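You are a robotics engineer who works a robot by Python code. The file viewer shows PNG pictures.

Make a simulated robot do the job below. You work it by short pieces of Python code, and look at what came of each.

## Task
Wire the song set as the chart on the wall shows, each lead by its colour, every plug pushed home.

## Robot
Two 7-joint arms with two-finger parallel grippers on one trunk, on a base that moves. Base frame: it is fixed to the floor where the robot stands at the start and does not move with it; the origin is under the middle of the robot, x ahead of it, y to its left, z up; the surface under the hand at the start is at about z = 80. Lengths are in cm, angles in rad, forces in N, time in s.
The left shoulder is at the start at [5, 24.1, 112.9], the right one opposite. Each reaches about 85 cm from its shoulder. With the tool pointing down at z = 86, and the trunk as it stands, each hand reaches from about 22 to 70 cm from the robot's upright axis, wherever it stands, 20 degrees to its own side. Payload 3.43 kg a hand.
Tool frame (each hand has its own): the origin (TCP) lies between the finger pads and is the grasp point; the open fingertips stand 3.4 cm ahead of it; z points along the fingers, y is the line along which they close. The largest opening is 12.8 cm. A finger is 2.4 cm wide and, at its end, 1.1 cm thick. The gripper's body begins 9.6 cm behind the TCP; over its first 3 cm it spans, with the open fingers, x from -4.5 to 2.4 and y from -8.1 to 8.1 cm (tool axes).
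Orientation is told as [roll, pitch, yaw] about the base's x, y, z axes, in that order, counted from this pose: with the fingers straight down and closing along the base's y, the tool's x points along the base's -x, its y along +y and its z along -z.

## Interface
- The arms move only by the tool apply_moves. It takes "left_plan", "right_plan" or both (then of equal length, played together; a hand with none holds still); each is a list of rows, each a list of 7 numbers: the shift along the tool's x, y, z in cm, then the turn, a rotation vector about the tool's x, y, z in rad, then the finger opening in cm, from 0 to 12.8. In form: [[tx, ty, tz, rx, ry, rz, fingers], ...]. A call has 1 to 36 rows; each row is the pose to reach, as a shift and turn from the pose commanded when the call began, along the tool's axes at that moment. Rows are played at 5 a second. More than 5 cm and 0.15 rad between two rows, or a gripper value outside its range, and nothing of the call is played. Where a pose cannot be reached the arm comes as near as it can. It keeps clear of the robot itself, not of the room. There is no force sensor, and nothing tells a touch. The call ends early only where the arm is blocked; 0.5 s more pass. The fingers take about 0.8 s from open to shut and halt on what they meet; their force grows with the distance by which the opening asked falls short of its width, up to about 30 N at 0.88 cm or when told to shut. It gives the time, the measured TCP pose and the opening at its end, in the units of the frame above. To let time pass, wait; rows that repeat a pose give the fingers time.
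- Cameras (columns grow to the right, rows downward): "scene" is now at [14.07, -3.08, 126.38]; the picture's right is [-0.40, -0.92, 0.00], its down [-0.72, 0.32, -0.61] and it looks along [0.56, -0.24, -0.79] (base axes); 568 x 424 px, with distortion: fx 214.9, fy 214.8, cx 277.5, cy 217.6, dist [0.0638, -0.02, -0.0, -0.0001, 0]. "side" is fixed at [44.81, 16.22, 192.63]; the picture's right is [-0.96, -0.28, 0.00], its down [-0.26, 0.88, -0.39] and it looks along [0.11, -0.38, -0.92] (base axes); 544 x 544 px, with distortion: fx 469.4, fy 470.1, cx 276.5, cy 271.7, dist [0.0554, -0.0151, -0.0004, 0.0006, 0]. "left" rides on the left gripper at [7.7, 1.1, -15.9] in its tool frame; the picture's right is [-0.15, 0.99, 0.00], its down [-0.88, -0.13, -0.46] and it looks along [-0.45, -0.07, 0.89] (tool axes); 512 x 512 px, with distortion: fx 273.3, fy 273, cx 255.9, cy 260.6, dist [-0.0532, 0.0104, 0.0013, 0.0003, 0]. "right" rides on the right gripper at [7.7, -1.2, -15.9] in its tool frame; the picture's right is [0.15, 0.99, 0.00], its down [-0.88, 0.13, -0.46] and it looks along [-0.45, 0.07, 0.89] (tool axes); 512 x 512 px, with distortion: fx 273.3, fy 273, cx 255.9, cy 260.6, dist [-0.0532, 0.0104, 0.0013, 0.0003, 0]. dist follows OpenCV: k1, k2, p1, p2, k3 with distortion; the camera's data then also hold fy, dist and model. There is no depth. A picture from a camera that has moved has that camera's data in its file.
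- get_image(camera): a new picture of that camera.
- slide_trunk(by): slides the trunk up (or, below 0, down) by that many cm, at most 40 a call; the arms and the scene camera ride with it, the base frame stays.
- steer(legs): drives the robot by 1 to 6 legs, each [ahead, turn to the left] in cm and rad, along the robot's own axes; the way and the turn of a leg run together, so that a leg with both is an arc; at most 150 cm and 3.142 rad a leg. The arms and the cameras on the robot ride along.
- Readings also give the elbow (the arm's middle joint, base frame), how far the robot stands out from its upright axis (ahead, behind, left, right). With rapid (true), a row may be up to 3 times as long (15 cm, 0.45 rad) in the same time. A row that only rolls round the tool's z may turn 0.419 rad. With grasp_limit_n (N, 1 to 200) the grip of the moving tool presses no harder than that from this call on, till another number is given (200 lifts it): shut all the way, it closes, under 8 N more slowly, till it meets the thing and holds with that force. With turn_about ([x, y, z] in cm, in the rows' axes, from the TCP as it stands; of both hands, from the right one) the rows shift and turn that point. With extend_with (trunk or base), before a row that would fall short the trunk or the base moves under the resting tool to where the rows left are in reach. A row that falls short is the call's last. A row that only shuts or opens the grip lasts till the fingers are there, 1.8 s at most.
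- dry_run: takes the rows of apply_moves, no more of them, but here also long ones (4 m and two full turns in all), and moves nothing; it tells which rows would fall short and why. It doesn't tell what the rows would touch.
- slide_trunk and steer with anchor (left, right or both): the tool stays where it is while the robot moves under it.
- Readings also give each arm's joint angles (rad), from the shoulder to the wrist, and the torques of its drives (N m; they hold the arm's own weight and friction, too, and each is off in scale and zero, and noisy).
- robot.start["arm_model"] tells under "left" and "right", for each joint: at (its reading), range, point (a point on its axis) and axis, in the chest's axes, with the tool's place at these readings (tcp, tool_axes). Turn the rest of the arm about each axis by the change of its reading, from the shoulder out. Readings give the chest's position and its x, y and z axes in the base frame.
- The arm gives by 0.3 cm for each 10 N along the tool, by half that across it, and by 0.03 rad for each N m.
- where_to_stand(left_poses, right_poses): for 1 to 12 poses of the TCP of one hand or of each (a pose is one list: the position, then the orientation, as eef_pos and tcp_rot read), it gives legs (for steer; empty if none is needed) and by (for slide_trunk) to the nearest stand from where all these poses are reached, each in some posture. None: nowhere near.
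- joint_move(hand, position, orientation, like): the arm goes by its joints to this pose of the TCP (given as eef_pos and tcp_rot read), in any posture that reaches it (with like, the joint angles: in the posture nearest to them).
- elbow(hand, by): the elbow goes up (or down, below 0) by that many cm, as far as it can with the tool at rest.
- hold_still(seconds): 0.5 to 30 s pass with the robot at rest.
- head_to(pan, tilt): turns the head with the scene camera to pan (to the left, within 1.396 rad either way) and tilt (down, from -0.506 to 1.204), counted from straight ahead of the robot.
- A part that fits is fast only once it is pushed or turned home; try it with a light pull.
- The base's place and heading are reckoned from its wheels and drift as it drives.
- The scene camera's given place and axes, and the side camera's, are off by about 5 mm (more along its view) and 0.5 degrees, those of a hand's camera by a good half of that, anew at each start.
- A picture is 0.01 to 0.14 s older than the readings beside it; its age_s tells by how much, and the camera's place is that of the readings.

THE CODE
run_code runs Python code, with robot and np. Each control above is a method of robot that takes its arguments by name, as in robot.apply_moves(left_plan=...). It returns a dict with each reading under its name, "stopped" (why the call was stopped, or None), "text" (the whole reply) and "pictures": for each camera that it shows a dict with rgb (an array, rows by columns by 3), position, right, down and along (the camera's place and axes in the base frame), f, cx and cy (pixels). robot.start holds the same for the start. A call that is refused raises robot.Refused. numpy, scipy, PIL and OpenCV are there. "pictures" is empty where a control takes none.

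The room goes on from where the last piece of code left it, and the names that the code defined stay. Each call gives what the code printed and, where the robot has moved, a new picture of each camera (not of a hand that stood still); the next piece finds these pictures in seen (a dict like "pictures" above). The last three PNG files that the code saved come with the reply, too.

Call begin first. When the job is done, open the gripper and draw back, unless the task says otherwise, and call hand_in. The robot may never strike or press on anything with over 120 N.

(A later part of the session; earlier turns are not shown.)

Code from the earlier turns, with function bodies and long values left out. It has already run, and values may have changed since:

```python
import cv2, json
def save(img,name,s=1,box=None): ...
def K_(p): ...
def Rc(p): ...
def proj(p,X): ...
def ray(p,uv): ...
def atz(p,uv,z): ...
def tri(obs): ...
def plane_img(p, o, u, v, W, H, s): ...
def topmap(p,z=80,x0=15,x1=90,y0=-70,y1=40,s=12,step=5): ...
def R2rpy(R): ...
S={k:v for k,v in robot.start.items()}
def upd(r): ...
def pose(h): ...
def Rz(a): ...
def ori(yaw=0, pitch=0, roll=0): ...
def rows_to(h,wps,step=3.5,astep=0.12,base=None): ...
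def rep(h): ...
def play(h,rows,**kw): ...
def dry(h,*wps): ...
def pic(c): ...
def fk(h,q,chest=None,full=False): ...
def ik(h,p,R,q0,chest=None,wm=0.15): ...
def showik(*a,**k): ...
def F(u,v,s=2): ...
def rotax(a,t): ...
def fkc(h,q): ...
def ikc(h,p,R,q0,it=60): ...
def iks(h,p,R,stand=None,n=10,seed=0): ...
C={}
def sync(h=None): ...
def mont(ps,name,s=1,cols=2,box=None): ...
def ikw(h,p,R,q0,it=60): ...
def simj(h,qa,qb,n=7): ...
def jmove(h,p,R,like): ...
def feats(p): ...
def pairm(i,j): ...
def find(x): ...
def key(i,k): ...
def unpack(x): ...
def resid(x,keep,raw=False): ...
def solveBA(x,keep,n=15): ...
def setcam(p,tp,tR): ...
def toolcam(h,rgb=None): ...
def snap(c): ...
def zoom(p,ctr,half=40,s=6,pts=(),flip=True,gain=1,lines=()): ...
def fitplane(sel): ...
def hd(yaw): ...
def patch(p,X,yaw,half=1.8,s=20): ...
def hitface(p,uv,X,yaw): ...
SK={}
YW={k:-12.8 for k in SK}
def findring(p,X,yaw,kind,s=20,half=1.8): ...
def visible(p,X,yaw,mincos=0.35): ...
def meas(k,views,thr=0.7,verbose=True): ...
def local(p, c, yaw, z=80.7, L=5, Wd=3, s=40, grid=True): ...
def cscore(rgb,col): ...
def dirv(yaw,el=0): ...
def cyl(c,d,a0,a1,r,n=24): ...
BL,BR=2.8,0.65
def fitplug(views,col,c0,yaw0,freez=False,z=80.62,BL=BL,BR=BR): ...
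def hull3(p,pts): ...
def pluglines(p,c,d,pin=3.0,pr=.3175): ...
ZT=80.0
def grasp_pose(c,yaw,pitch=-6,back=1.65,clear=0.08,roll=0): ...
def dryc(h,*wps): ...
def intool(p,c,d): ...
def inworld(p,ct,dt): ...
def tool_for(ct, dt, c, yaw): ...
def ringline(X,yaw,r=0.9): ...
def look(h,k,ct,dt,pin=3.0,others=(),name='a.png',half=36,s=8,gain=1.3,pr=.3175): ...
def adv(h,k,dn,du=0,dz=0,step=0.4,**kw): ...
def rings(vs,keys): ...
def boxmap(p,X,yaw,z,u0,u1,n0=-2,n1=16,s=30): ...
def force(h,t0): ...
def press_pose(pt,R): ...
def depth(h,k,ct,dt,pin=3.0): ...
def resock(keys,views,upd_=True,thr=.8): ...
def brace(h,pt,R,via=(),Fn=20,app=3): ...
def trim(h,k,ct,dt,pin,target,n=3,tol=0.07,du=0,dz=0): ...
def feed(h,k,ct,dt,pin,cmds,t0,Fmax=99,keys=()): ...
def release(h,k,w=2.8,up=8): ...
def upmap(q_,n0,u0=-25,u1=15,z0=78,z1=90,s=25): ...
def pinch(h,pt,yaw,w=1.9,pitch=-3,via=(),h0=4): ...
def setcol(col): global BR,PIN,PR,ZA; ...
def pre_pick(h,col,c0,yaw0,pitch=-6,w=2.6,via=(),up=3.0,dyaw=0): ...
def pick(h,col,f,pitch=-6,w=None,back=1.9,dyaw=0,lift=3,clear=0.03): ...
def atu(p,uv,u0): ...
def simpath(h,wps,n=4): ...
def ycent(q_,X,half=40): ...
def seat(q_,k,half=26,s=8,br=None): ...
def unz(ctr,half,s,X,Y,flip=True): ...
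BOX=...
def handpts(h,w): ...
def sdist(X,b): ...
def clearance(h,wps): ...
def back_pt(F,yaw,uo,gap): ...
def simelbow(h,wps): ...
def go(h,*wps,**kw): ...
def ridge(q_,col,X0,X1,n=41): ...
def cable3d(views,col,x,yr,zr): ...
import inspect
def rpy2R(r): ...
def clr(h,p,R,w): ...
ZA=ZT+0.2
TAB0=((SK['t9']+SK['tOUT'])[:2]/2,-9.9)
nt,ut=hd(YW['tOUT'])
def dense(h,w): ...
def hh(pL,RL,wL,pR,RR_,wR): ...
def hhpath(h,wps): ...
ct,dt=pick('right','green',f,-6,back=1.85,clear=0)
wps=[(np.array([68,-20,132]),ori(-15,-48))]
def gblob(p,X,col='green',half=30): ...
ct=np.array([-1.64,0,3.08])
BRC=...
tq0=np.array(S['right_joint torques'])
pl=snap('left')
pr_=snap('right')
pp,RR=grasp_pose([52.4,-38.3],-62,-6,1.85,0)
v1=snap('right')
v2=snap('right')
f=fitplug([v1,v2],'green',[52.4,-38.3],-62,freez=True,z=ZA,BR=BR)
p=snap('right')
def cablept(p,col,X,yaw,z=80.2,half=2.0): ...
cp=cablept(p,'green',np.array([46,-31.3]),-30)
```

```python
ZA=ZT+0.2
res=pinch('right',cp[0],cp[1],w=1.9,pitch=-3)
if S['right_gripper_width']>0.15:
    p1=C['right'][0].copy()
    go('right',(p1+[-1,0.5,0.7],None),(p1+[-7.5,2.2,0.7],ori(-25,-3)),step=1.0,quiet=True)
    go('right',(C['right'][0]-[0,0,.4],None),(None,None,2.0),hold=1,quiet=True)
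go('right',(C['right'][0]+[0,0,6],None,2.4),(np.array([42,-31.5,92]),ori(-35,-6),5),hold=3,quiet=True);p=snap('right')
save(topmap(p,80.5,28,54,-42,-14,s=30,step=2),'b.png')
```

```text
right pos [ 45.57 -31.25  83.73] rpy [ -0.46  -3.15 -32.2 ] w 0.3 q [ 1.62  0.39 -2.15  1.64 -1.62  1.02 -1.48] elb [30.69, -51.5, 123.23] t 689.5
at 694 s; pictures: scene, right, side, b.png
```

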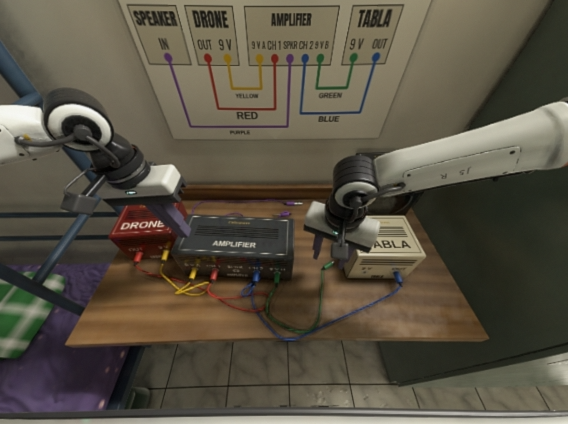

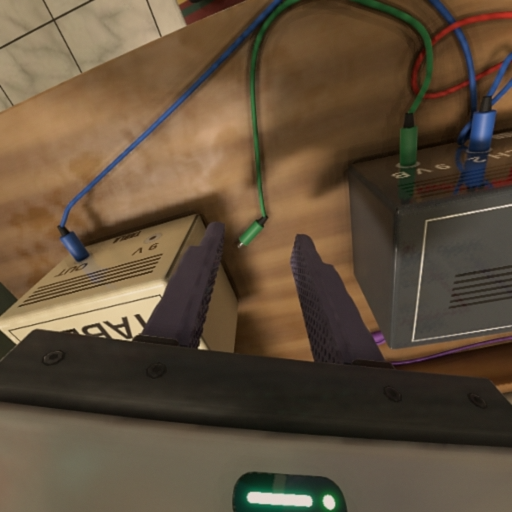

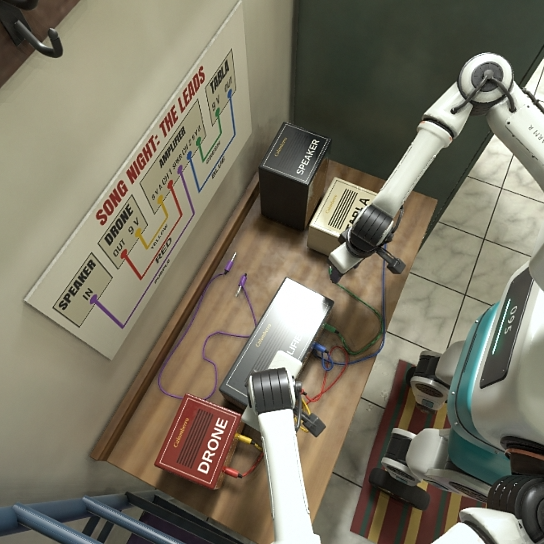

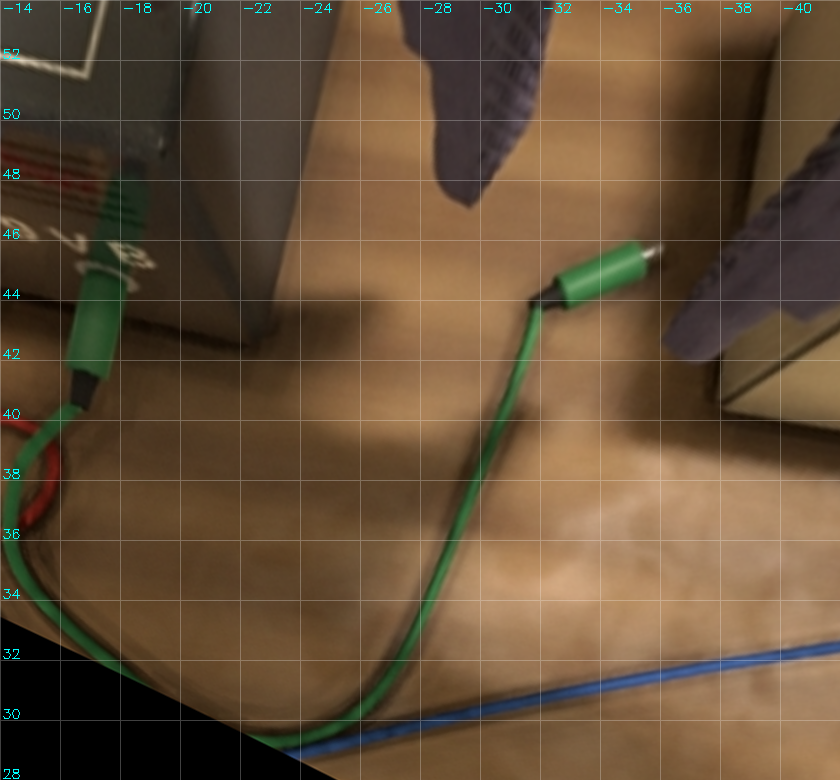

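```python
f,p=pre_pick('right','green',[45.4,-35.3],-68,pitch=-6,w=2.4)
save(zoom(p,proj(p,f[0])[0],42,7,lines=pluglines(p,f[0],dirv(f[1]),PIN,PR)),'b.png')
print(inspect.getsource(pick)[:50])
if f[2]<0.2 and np.linalg.norm(f[0][:2]-[45.4,-35.3])<0.7:
    ct,dt=pick('right','green',f,-6,back=1.85,clear=-0.1)
```

```text
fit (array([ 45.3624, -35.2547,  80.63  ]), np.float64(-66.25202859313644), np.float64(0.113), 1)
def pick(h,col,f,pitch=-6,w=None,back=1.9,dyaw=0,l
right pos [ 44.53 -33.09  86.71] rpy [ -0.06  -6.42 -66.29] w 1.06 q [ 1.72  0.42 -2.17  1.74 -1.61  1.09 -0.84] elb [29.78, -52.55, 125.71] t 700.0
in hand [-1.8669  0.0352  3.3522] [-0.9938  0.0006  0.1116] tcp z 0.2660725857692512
at 700 s; pictures: scene, right, side, b.png, a.png
```

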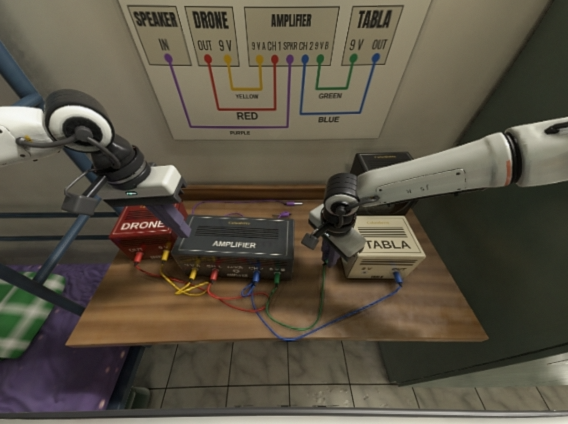

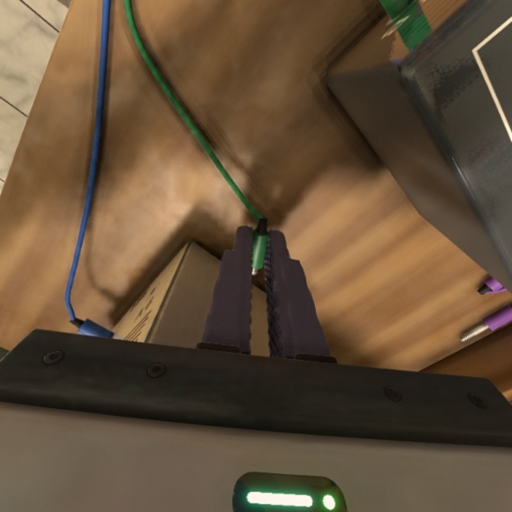

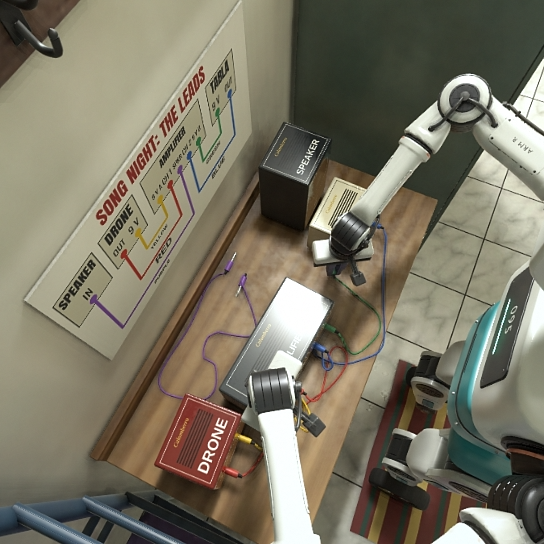

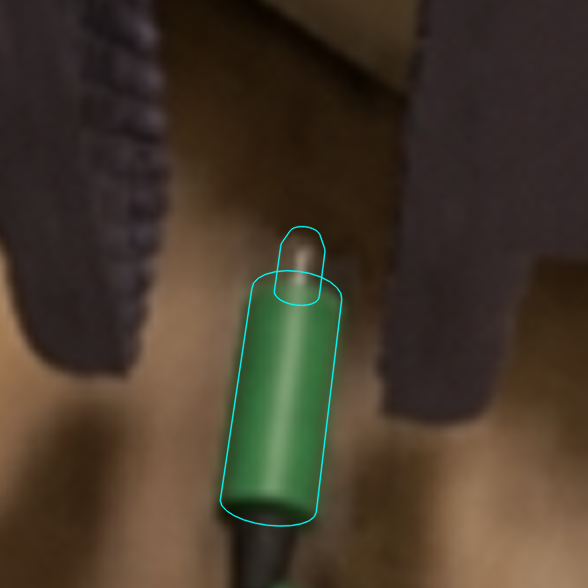

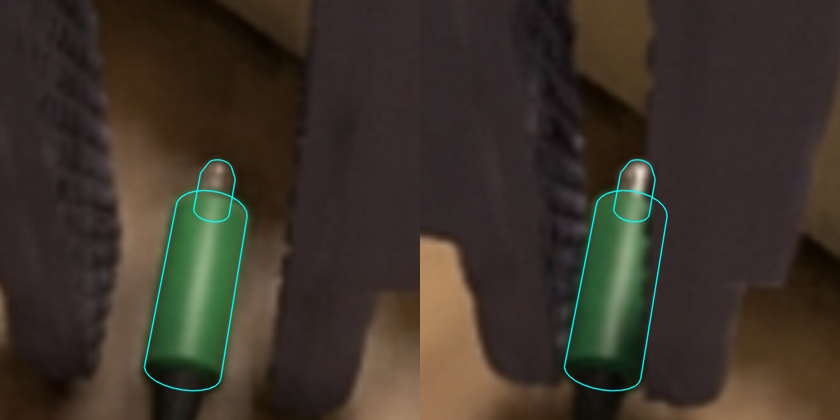

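```python
ct=np.array([-1.78,0,3.2]);dt=np.array([-0.9942,0,0.107])
go('right',(np.array([39,-32,88]),ori(-45,-6)),(np.array([34.5,-34,88.5]),ori(-20,-6)),step=1.5,quiet=True)
go('left',(np.array([48,-6,101]),ori(-20,-6,-5)),quiet=True)
r=upd(robot.steer(legs=[[0,-0.33]],anchor='both'));sync();print(r['stopped'],S['robot x, y, heading'],S['stands out'])
pp,RR=tool_for(ct,dt,SK['t9']-(PIN+1.3)*nt,YW['t9']);print(pp)
go('right',(pp-1.0*nt+[0,0,1],RR),(pp,RR),step=1.3,quiet=True)
p=trim('right','t9',ct,dt,PIN,-1.0)
via=[(np.array([42,-14,101]),ori(-45,-8),7),(np.array([37,-23,97]),ori(-80,-15),7),(np.array([36,-26.8,90.3]),ori(-80,-20),7)]
d=hhpath('left',via);print(d)
if d>.8: go('left',*via)
vs=look('right','t9',ct,dt,PIN,others=['left'],pr=PR,half=36,s=8,gain=1.3)
```

```text
None [2.48, -12.67, -0.502] [42.1, 28.0, 59.2, 36.9]
[ 35.29   -40.8968  86.9912]
trim [-1.06  0.01 -0.04] -1.0
4.4
left pos [ 35.72 -26.48  90.07] rpy [  0.34 -20.   -79.98] w 6.98 q [ 1.4   0.58 -1.77  2.2  -2.12  1.18 -2.3 ] elb [49.13, 7.15, 117.13] t 712.8
tip-socket n,u,z [-1.06  0.   -0.03] axis u,z deg [-0.2 -0.2]
at 713 s; pictures: scene, right, left, side, a.png
```

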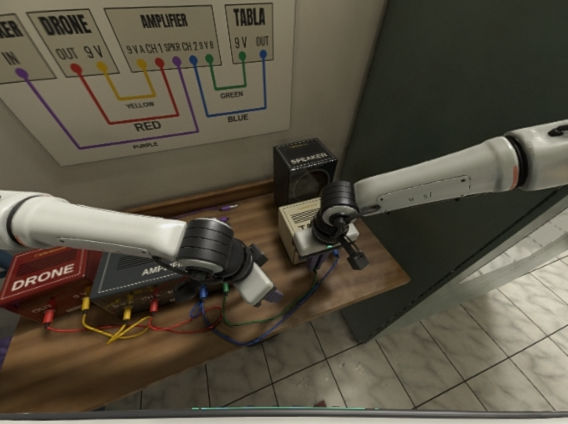

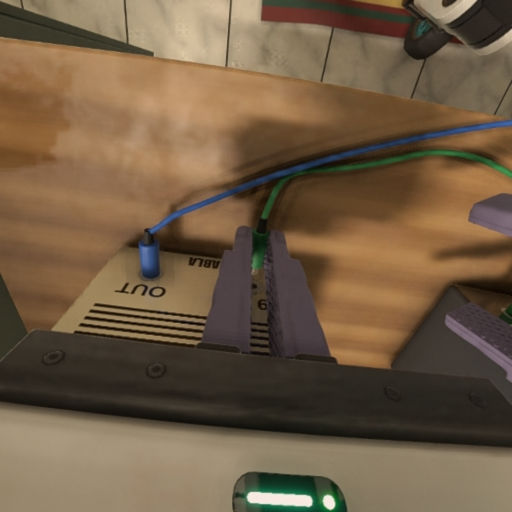

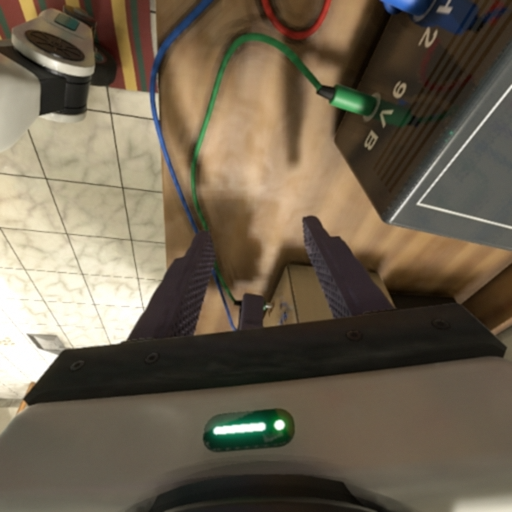

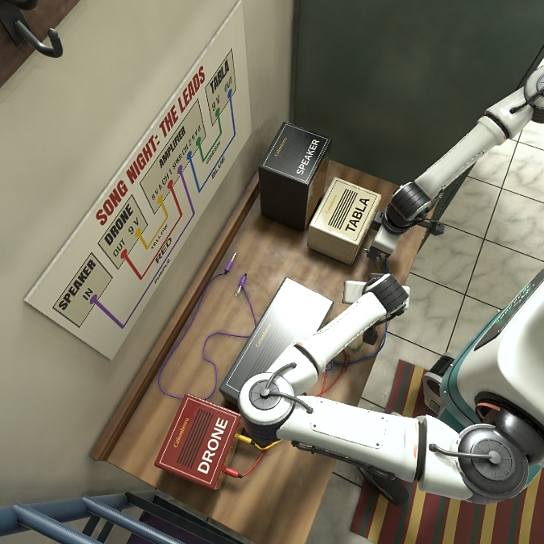

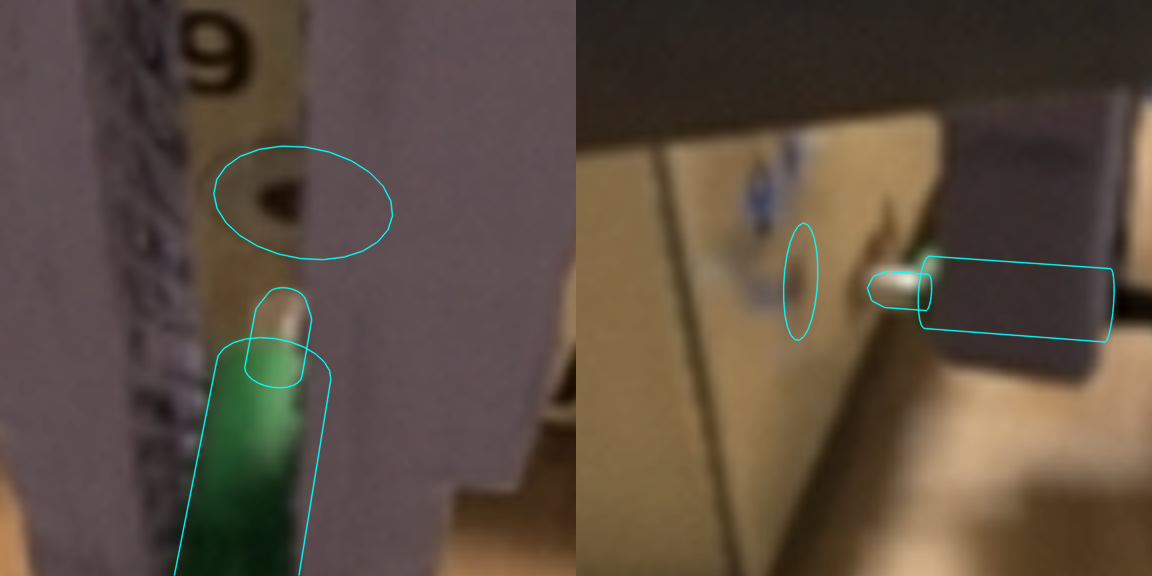

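```python
SK['t9']=SK['t9']+0.1*ut
best=None
for a,b,yw,pi,rl in((8,0,-10,0,-25),(9,1,-10,0,-30),(9,1,10,0,-30),(9,1,10,-8,-32),(9,2,20,-10,-30),(9,2,-10,0,-38)):
    ptb=np.r_[TAB0[0],92.1]+a*nt+b*ut;Rb=ori(yw,pi,rl);pb=press_pose(ptb,Rb)
    via=[(np.array([36,-23,98]),ori(-75,-15),0),(np.array([45,-22,101]),ori(-35,-8,-15),0),(np.array([49,-32,100]),Rb,0),(pb+[0,2,4],Rb,0)]
    print(a,b,yw,pi,rl,'hh %.1f'%hh(pb,Rb,0,C['right'][0]+2.2*nt,C['right'][1],1.3),hhpath('left',via),clr('left',pb,Rb,0),dryc('left',*via,(pb,Rb))[:90])
```

```text
8 0 -10 0 -25 hh 0.6 0.4 {'tabla': -0.04, 'spk': 3.7} every row is in reach
9 1 -10 0 -30 hh 0.5 2.5 {'tabla': -0.05, 'spk': 3.24} every row is in reach
9 1 10 0 -30 hh 0.1 0.2 {'tabla': -0.05} every row is in reach
9 1 10 -8 -32 hh 0.2 0.3 {'tabla': -0.05} left hand would fall short: row 11 (row 11: the arm would meet the other arm; short by 1.5
9 2 20 -10 -30 hh 0.2 0.2 {'tabla': -0.05} left hand would fall short: row 11, 12 (row 11: the arm would meet the other arm; short by
9 2 -10 0 -38 hh 2.4 4.7 {'tabla': -0.06, 'spk': 3.99} every row is in reach
at 713 s; pictures: scene, side
```

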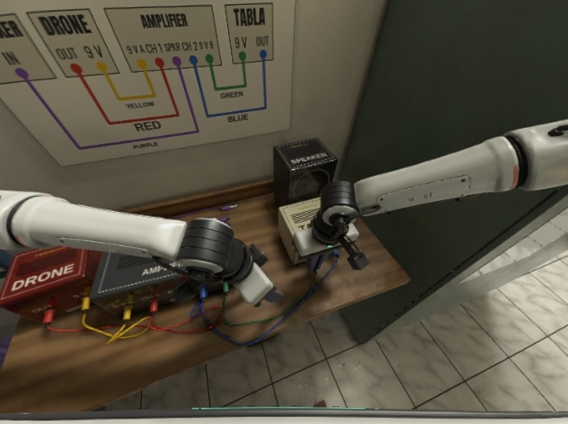

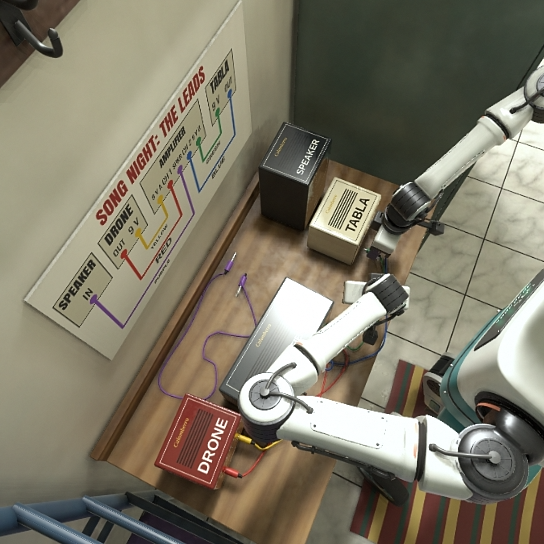

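```python
for a,b,yw,pi,rl in((9.5,2.5,-25,-5,-32),(9.5,2.5,-35,-12,-30),(9.5,3,-20,-3,-35),(9.5,3,-45,-18,-25)):
    ptb=np.r_[TAB0[0],92.1]+a*nt+b*ut;Rb=ori(yw,pi,rl);pb=press_pose(ptb,Rb)
    via=[(np.array([36,-23,98]),ori(-75,-15),0),(np.array([45,-22,101]),ori(-35,-8,-15),0),(np.array([49,-32,100]),Rb,0),(pb+[0,2,4],Rb,0)]
    print(a,b,yw,pi,rl,'hh %.1f'%hh(pb,Rb,0,C['right'][0]+2.2*nt,C['right'][1],1.3),hhpath('left',via),clr('left',pb,Rb,0),dryc('left',*via,(pb,Rb))[:90])
```

```text
9.5 2.5 -25 -5 -32 hh 3.4 4.7 {'tabla': -0.05, 'spk': 3.36} every row is in reach
9.5 2.5 -35 -12 -30 hh 3.1 4.7 {'tabla': -0.05, 'spk': 3.63} every row is in reach
9.5 3 -20 -3 -35 hh 3.5 4.7 {'tabla': -0.06, 'spk': 3.92} every row is in reach
9.5 3 -45 -18 -25 hh 2.0 4.5 {'tabla': -0.04} every row is in reach
at 713 s; pictures: scene, side
```

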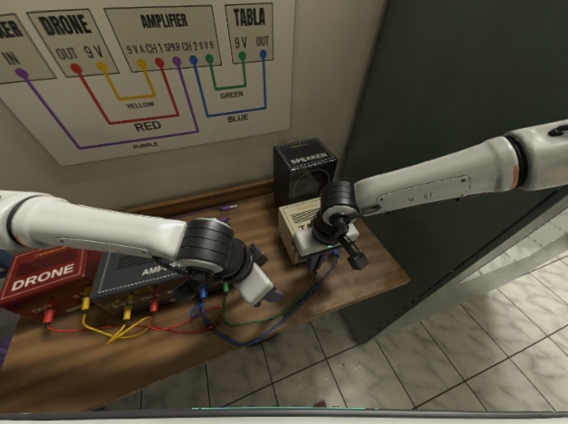

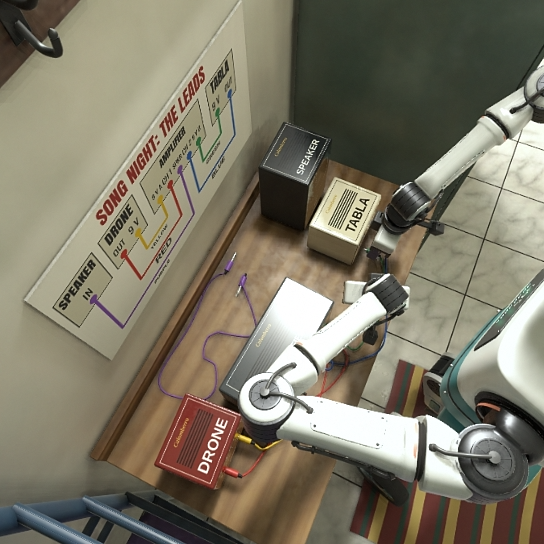

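```python
a,b,yw,pi,rl=9.5,2.5,-25,-5,-32
ptb=np.r_[TAB0[0],92.1]+a*nt+b*ut;Rb=ori(yw,pi,rl);pb=press_pose(ptb,Rb)
via=[(np.array([36,-23,98]),ori(-75,-15),0),(np.array([45,-22,101]),ori(-35,-8,-15),0),(np.array([49,-32,100]),Rb,0),(pb+[0,2,4],Rb,0)]
BRC=brace('left',ptb,Rb,via=via,Fn=24)
p=trim('right','t9',ct,dt,PIN,-0.35)
vs=look('right','t9',ct,dt,PIN,pr=PR,half=30,s=9,gain=1.5,name='b.png')
tq0=np.array(S['right_joint torques'])
ok=feed('right','t9',ct,dt,PIN,[0.2,0.5,0.8],tq0,Fmax=6)
vs=look('right','t9',ct,dt,PIN,pr=PR,half=30,s=9,gain=1.8,others=['left'])
```

```text
left pos [ 49.08 -42.96  98.66] rpy [-31.86  -4.87 -25.1 ] w 0.0 q [ 1.42  0.31 -1.46  1.3  -1.49  1.08 -2.18] elb [48.37, -1.17, 118.11] t 716.8
brace cmd dz -2.0 at [-0.1   0.02 -0.14] F [  1.2  -4.8 -25.6]
trim [-0.28 -0.01  0.04] -0.35
tip-socket n,u,z [-0.28 -0.01  0.04] axis u,z deg [-0.2  0.1]
cmd 0.20 at [ 0.13 -0.03  0.01] Fn 1.2 Fu 1.7 Fz -0.6 box []
cmd 0.50 at [ 0.34 -0.04 -0.02] Fn 3.7 Fu 2.4 Fz -2.4 box []
cmd 0.80 at [ 0.51  0.03 -0.02] Fn 5.1 Fu 1.9 Fz -2.2 box []
tip-socket n,u,z [ 0.51  0.03 -0.02] axis u,z deg [-0.4 -0.4]
at 727 s; pictures: scene, right, left, side, b.png, a.png
```

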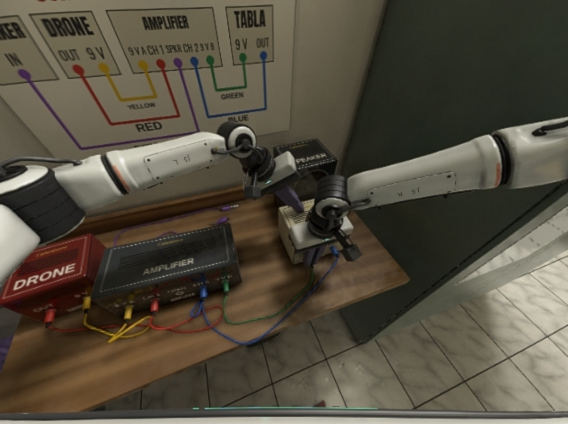

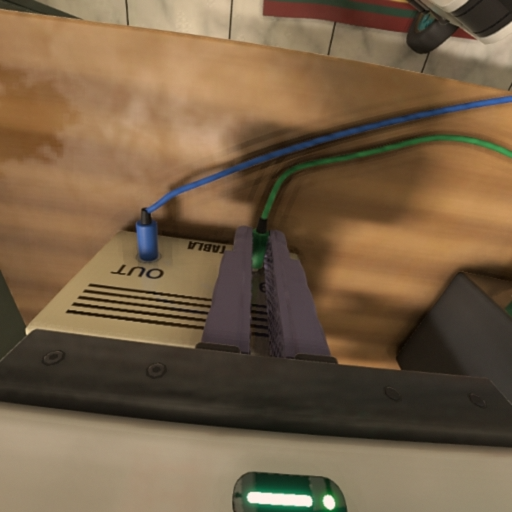

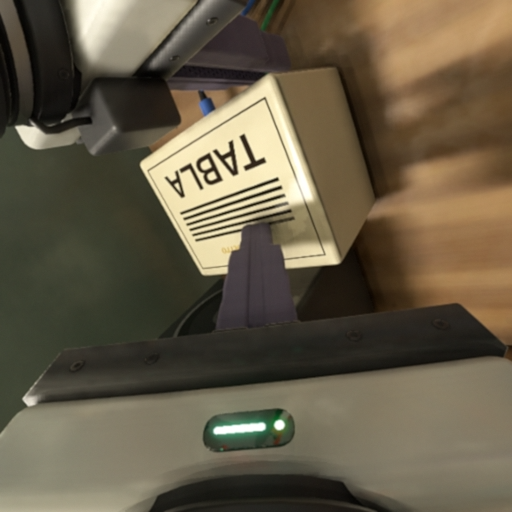

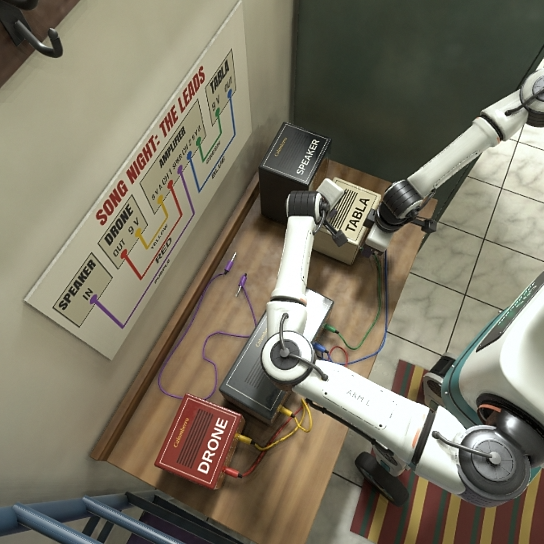

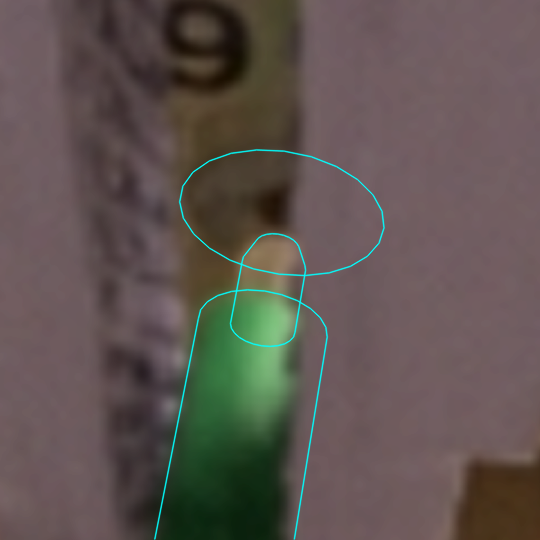

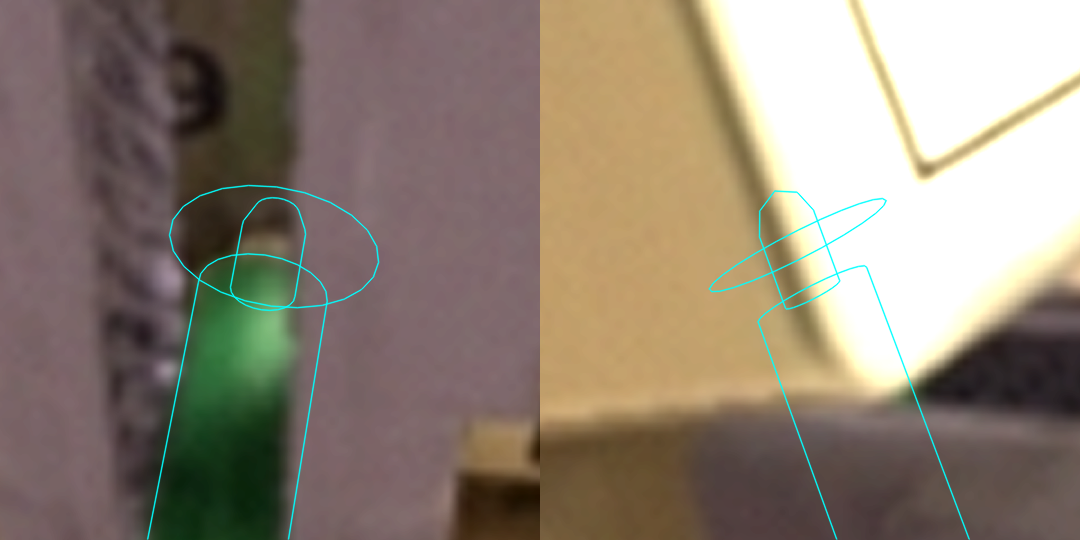

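```python
ok=feed('right','t9',ct,dt,PIN,[1.1,1.4,1.7,2.0,2.2],tq0,Fmax=17.5)
p,e,cc=depth('right','t9',ct,dt,PIN)
if e[0]>0.8:
    feed('right','t9',ct,dt,PIN,[1.4,0.7,1.1],tq0,Fmax=30)
    release('right','t9',w=3.0,up=8)
    go('left',(BRC[0]+[0,0,4],None),step=1.5,check=False,quiet=True)
    pr_=snap('right');pl=snap('left')
    save(np.hstack([seat(pr_,'t9',half=30,br=.55),seat(pr_,'tOUT',half=30)]),'a.png')
```

```text
cmd 1.10 at [ 0.8   0.04 -0.03] Fn 6.1 Fu 2.4 Fz -2.2 box []
cmd 1.40 at [ 1.03 -0.    0.1 ] Fn 6.2 Fu 1.7 Fz -0.3 box []
cmd 1.70 at [ 1.13 -0.    0.1 ] Fn 13.0 Fu 1.8 Fz -4.3 box []
cmd 2.00 at [1.02 0.03 0.12] Fn 18.5 Fu 2.4 Fz -5.6 box []
cmd 1.40 at [ 1.06 -0.05  0.1 ] Fn 6.3 Fu 0.8 Fz 0.5 box []
cmd 0.70 at [ 1.02 -0.06  0.08] Fn -3.7 Fu 2.1 Fz 2.9 box []
cmd 1.10 at [1.02 0.01 0.05] Fn 0.9 Fu 2.3 Fz 1.2 box []
at 737 s; pictures: scene, right, left, side, a.png
```

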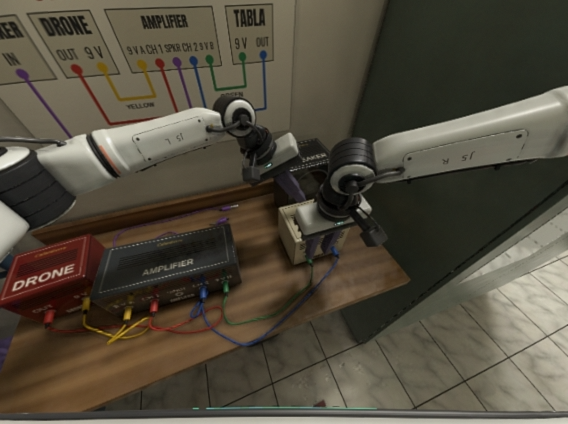

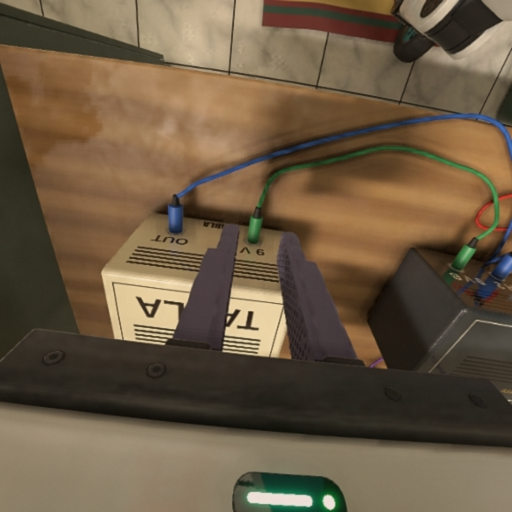

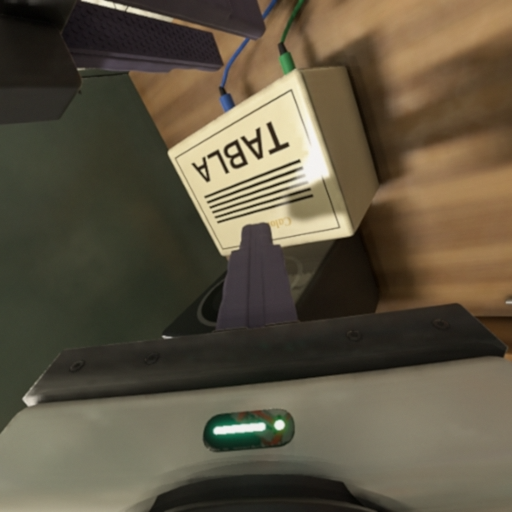

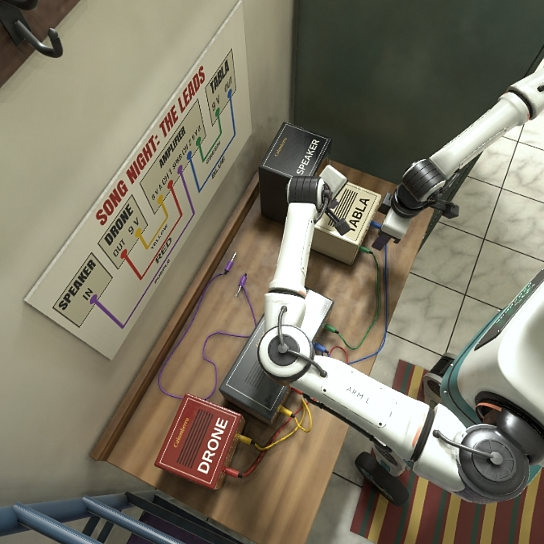

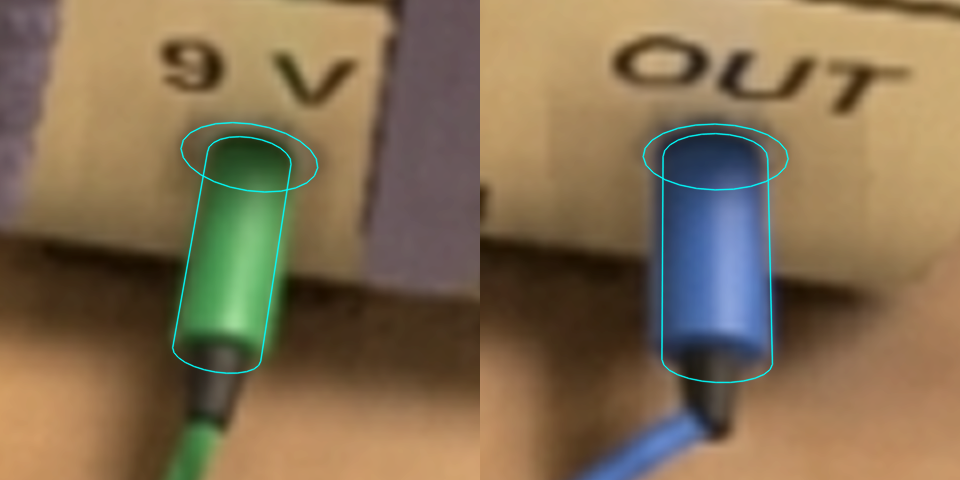

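```python
go('left',(np.array([50,-30,102]),ori(-20,-4,-20)),(np.array([50,-4,101]),ori(-13,-5,-5)),quiet=True)
go('right',(np.array([38,-38,98]),None),(np.array([47,-32,101]),ori(-15,-8),6),quiet=True)
r=upd(robot.steer(legs=[[0,0.36]],anchor='both'));sync();print(r['stopped'],S['robot x, y, heading'],S['stands out'])
go('left',(np.array([54,-1,100]),ori(-13,-8,0),6),quiet=True)
r=upd(robot.steer(legs=[[6.5,0]]));sync();print(r['stopped'],S['robot x, y, heading'],S['stands out'])
rep('left');rep('right')
go('right',(np.array([65,-25,100]),ori(-10,-14),9),quiet=True)
go('left',(np.array([68,0,100]),ori(-10,-14),9),quiet=True)
pr_=snap('right');pl=snap('left')
save(topmap(pr_,80.4,52,80,-48,-2,s=24),'a.png');save(topmap(pl,80.4,56,84,-24,22,s=24),'b.png')
```

```text
None [2.34, -12.13, -0.144] [50.2, 28.0, 49.3, 45.4]
None [8.92, -13.18, -0.139] [52.7, 28.0, 49.3, 45.3]
left pos [60.24 -2.04 99.99] rpy [  0.11  -7.91 -12.95] w 6.04 q [ 1.61  0.73 -1.6   1.78 -1.66  1.49 -2.17] elb [44.02, 25.68, 123.41] t 748.6
right pos [ 53.47 -32.69 101.03] rpy [  0.17  -8.08 -14.44] w 5.99 q [ 1.98  0.54 -2.02  1.83 -1.42  1.23 -1.82] elb [33.6, -55.44, 133.06] t 748.6
at 751 s; pictures: scene, right, left, side, a.png, b.png
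```

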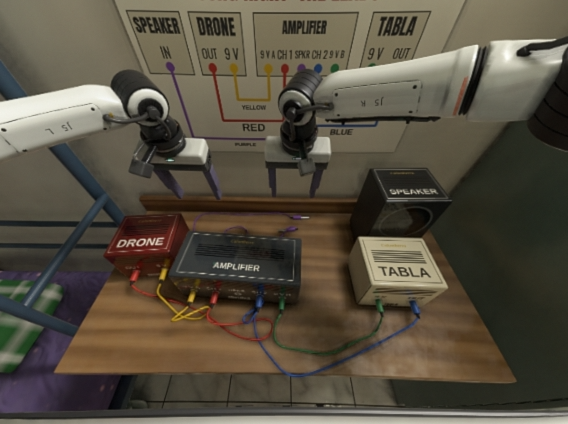

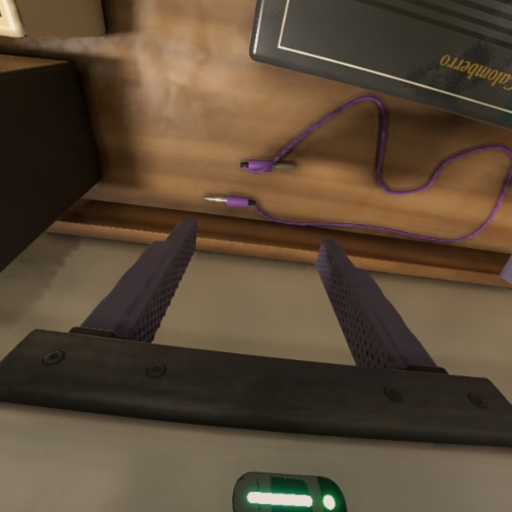

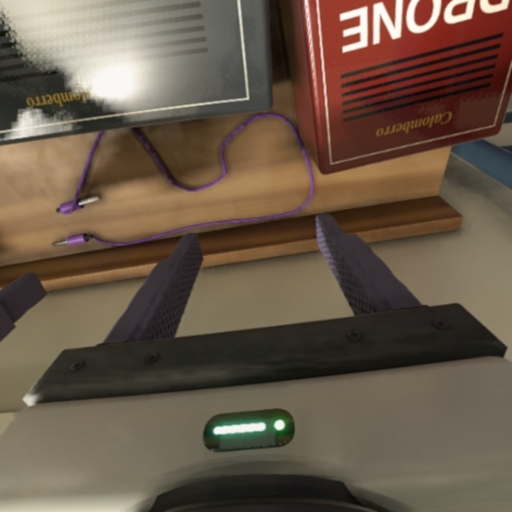

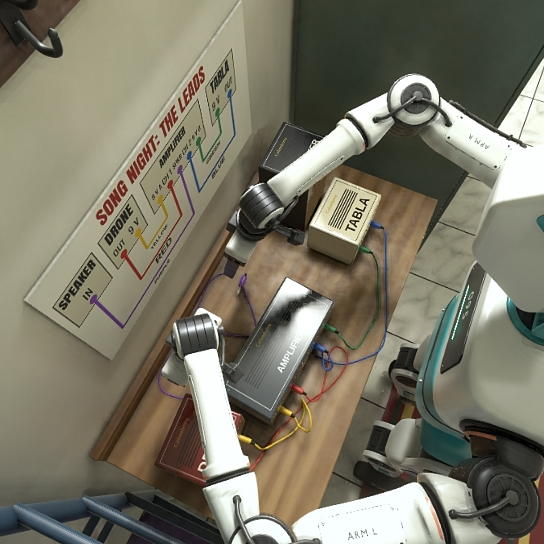

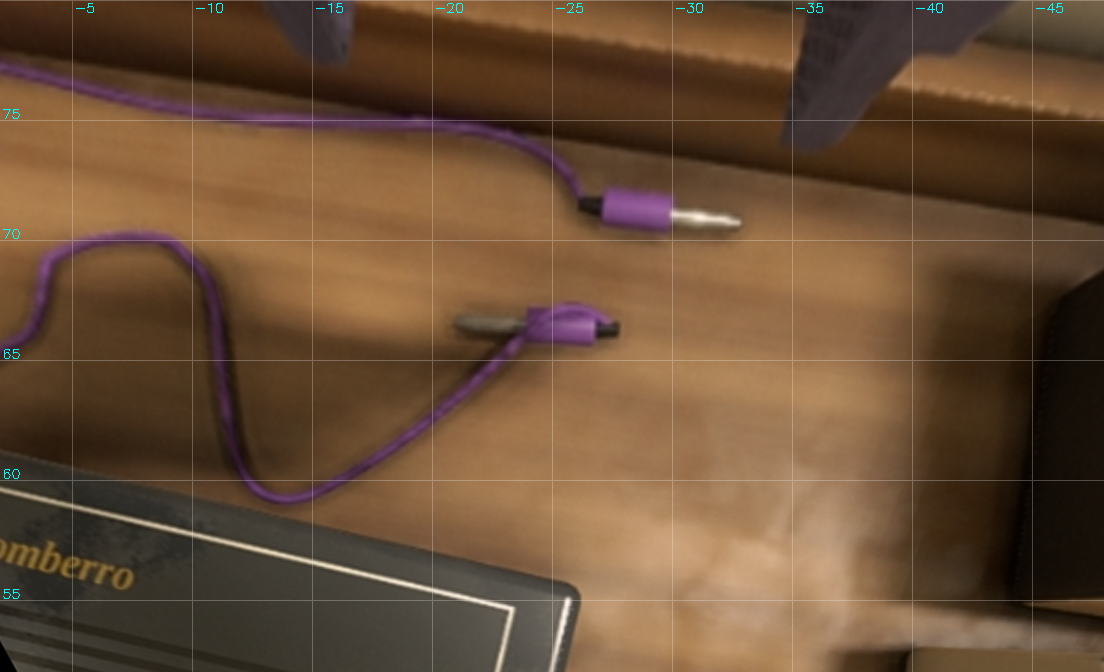

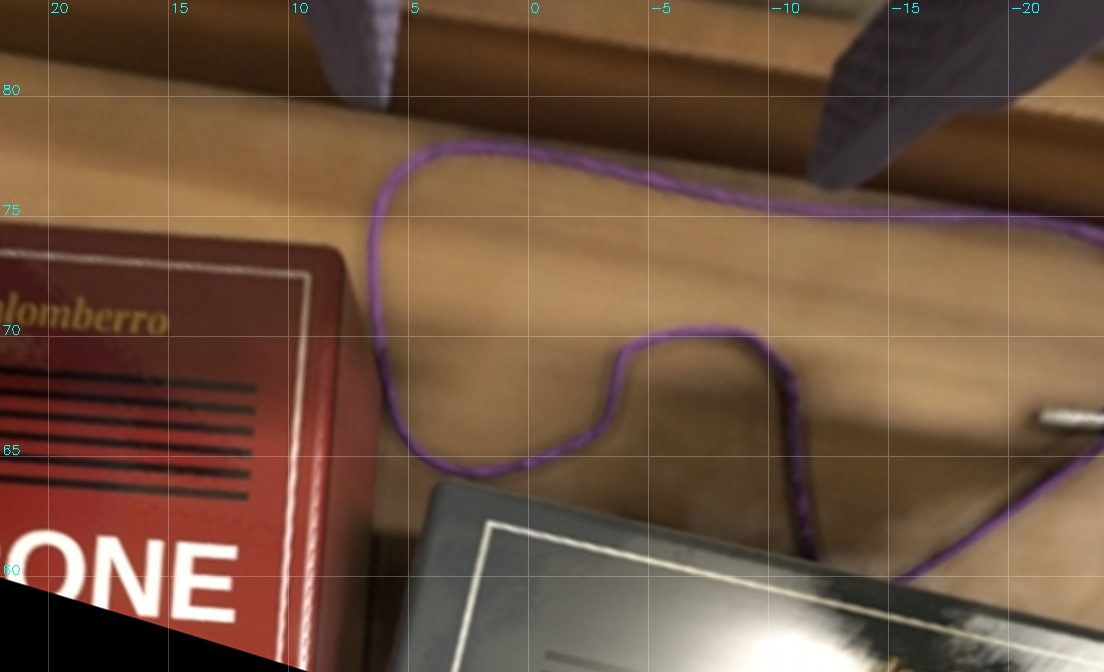

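```python
go('left',(np.array([58,6,102]),ori(-10,-8),3),quiet=True)
go('right',(np.array([62,-19.5,97]),ori(-56,-4),2.4),(np.array([61.5,-18.3,89.5]),ori(-56,-4),2.4),quiet=True);p=snap('right')
cp=cablept(p,'purple',np.array([61.6,-18.6]),-56,z=80.3);print(cp,cablept(pr_,'purple',np.array([61.6,-18.6]),-56,z=80.3))
save(topmap(p,80.3,54,72,-30,-8,s=40,step=2),'b.png')
```

```text
ELBOW left ladder 8.1 [ 42.  29. 124.]
Traceback (most recent call last):
  File "code170", line 1, in <module>
    go('left',(np.array([58,6,102]),ori(-10,-8),3),quiet=True)
    ~~^^^^^^^^^^^^^^^^^^^^^^^^^^^^^^^^^^^^^^^^^^^^^^^^^^^^^^^^
  File "code98", line 4, in go
    def go(h,*wps,**kw): kw.setdefault('emin',8.8);return _go3(h,*wps,**kw)
                                                          ~~~~^^^^^^^^^^^^^
  File "code88", line 16, in go
    if d<emin: print('ELBOW',h,k,round(d,1),np.round(E[sdist(E[:,0],BOX[k]).argmin(),0]));raise RuntimeError('elbow')
                                                                                          ^^^^^^^^^^^^^^^^^^^^^^^^^^^
RuntimeError: elbow
at 751 s; pictures: none, as the robot has not moved
```

```python
go('left',(np.array([67,3,103]),ori(-10,-14),3),quiet=True)
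wps=[(np.array([62,-19.5,97]),ori(-56,-4),2.4),(np.array([61.5,-18.3,89.5]),ori(-56,-4),2.4)]
print(hhpath('right',wps),S['left_elbow'])
go('right',*wps,quiet=True);p=snap('right')
cp=cablept(p,'purple',np.array([61.6,-18.6]),-56,z=80.3);print(cp,cablept(pr_,'purple',np.array([61.6,-18.6]),-56,z=80.3))
save(topmap(p,80.3,54,72,-30,-8,s=40,step=2),'b.png')
```

```text
ELBOW left ladder 8.4 [ 43.  28. 124.]
Traceback (most recent call last):
  File "code171", line 1, in <module>
    go('left',(np.array([67,3,103]),ori(-10,-14),3),quiet=True)
    ~~^^^^^^^^^^^^^^^^^^^^^^^^^^^^^^^^^^^^^^^^^^^^^^^^^^^^^^^^^
  File "code98", line 4, in go
    def go(h,*wps,**kw): kw.setdefault('emin',8.8);return _go3(h,*wps,**kw)
                                                          ~~~~^^^^^^^^^^^^^
  File "code88", line 16, in go
    if d<emin: print('ELBOW',h,k,round(d,1),np.round(E[sdist(E[:,0],BOX[k]).argmin(),0]));raise RuntimeError('elbow')
                                                                                          ^^^^^^^^^^^^^^^^^^^^^^^^^^^
RuntimeError: elbow
at 751 s; pictures: none, as the robot has not moved
```

```python
wps=[(np.array([62,-19.5,97]),ori(-56,-4),2.4),(np.array([61.5,-18.3,89.5]),ori(-56,-4),2.4)]
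d=hhpath('right',wps);print(d,S['left_elbow'],sdist(np.array([S['left_elbow']],float),BOX['ladder']))
if d>1:
    go('right',*wps,quiet=True);p=snap('right')
    cp=cablept(p,'purple',np.array([61.6,-18.6]),-56,z=80.3);print(cp,cablept(pr_,'purple',np.array([61.6,-18.6]),-56,z=80.3))
    save(topmap(p,80.3,54,72,-30,-8,s=40,step=2),'b.png')
```

```text
4.3 [44.43, 25.0, 122.84] [9.8191]
(array([ 61.6701, -18.5527,  80.3   ]), np.float64(-55.55028704946126), array([0.09, 0.07, 0.06, 0.09, 0.11])) (array([ 61.6062, -18.5958,  80.3   ]), np.float64(-54.44062265367376), array([-0.01, -0.02, -0.01,  0.02,  0.07]))
at 754 s; pictures: scene, right, side, b.png
```

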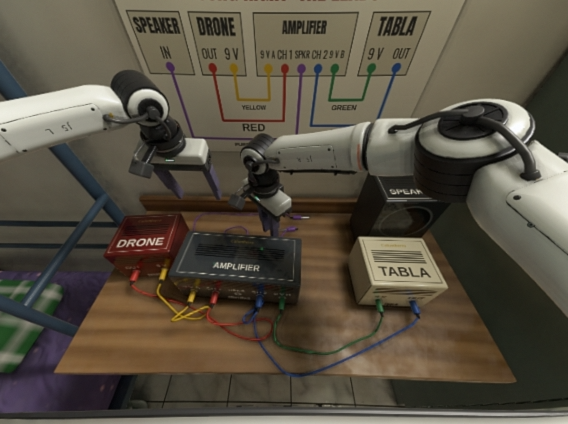

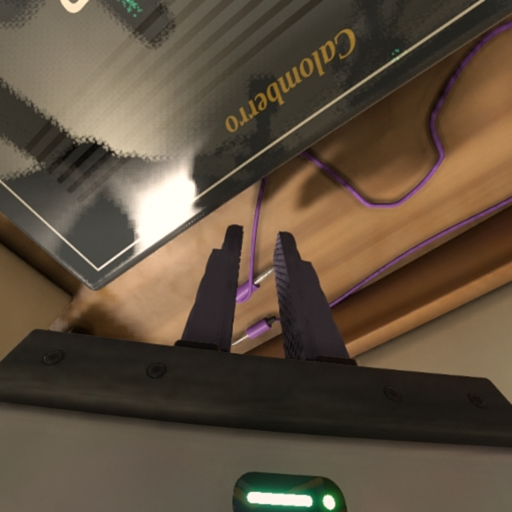

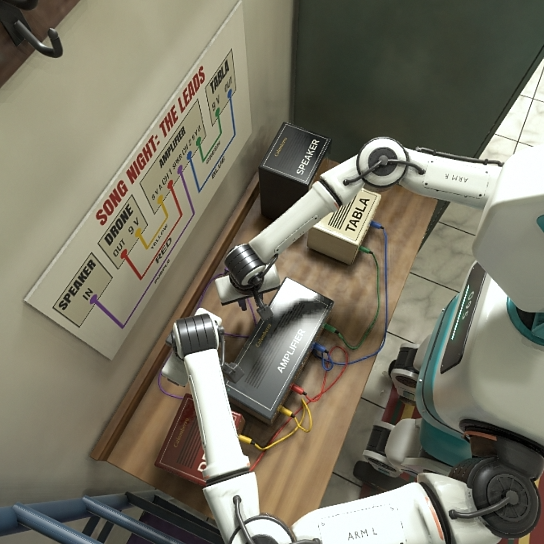

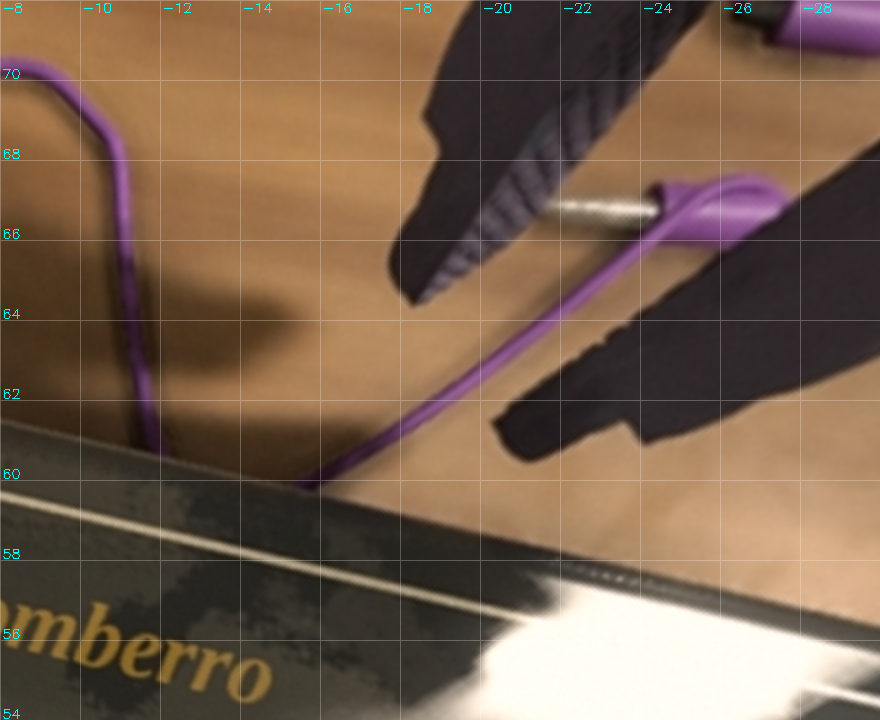

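```python
ZA=ZT+0.2
res=pinch('right',cp[0],cp[1],w=1.9,pitch=-3)
if S['right_gripper_width']>0.15:
    go('right',(np.array([62.5,-19.5,90]),None),(np.array([63,-22,97]),ori(-70,-3)),(np.array([62,-25,104]),ori(-80,-3)),step=1.0,hold=5)
ps=snap('side');pc=snap('scene')
save(np.hstack([zoom(ps,proj(ps,np.array([62,-25,86]))[0],56,5,flip=False),zoom(pc,proj(pc,np.array([62,-25,88]))[0],47,6,flip=False)[:560]]),'b.png')
```

```text
right pos [ 61.6  -18.4   83.64] rpy [  0.29  -2.92 -55.58] w 0.32 q [ 1.49 -0.11 -2.06  0.91 -1.38  1.16 -1.3 ] elb [41.09, -36.37, 119.06] t 757.5
right pos [ 62.06 -24.92 104.11] rpy [  0.    -2.86 -80.04] w 0.32 q [ 1.9   0.11 -1.96  1.14 -1.17  1.44 -0.96] elb [39.6, -43.35, 131.62] t 763.2
at 763 s; pictures: scene, right, side, b.png
```

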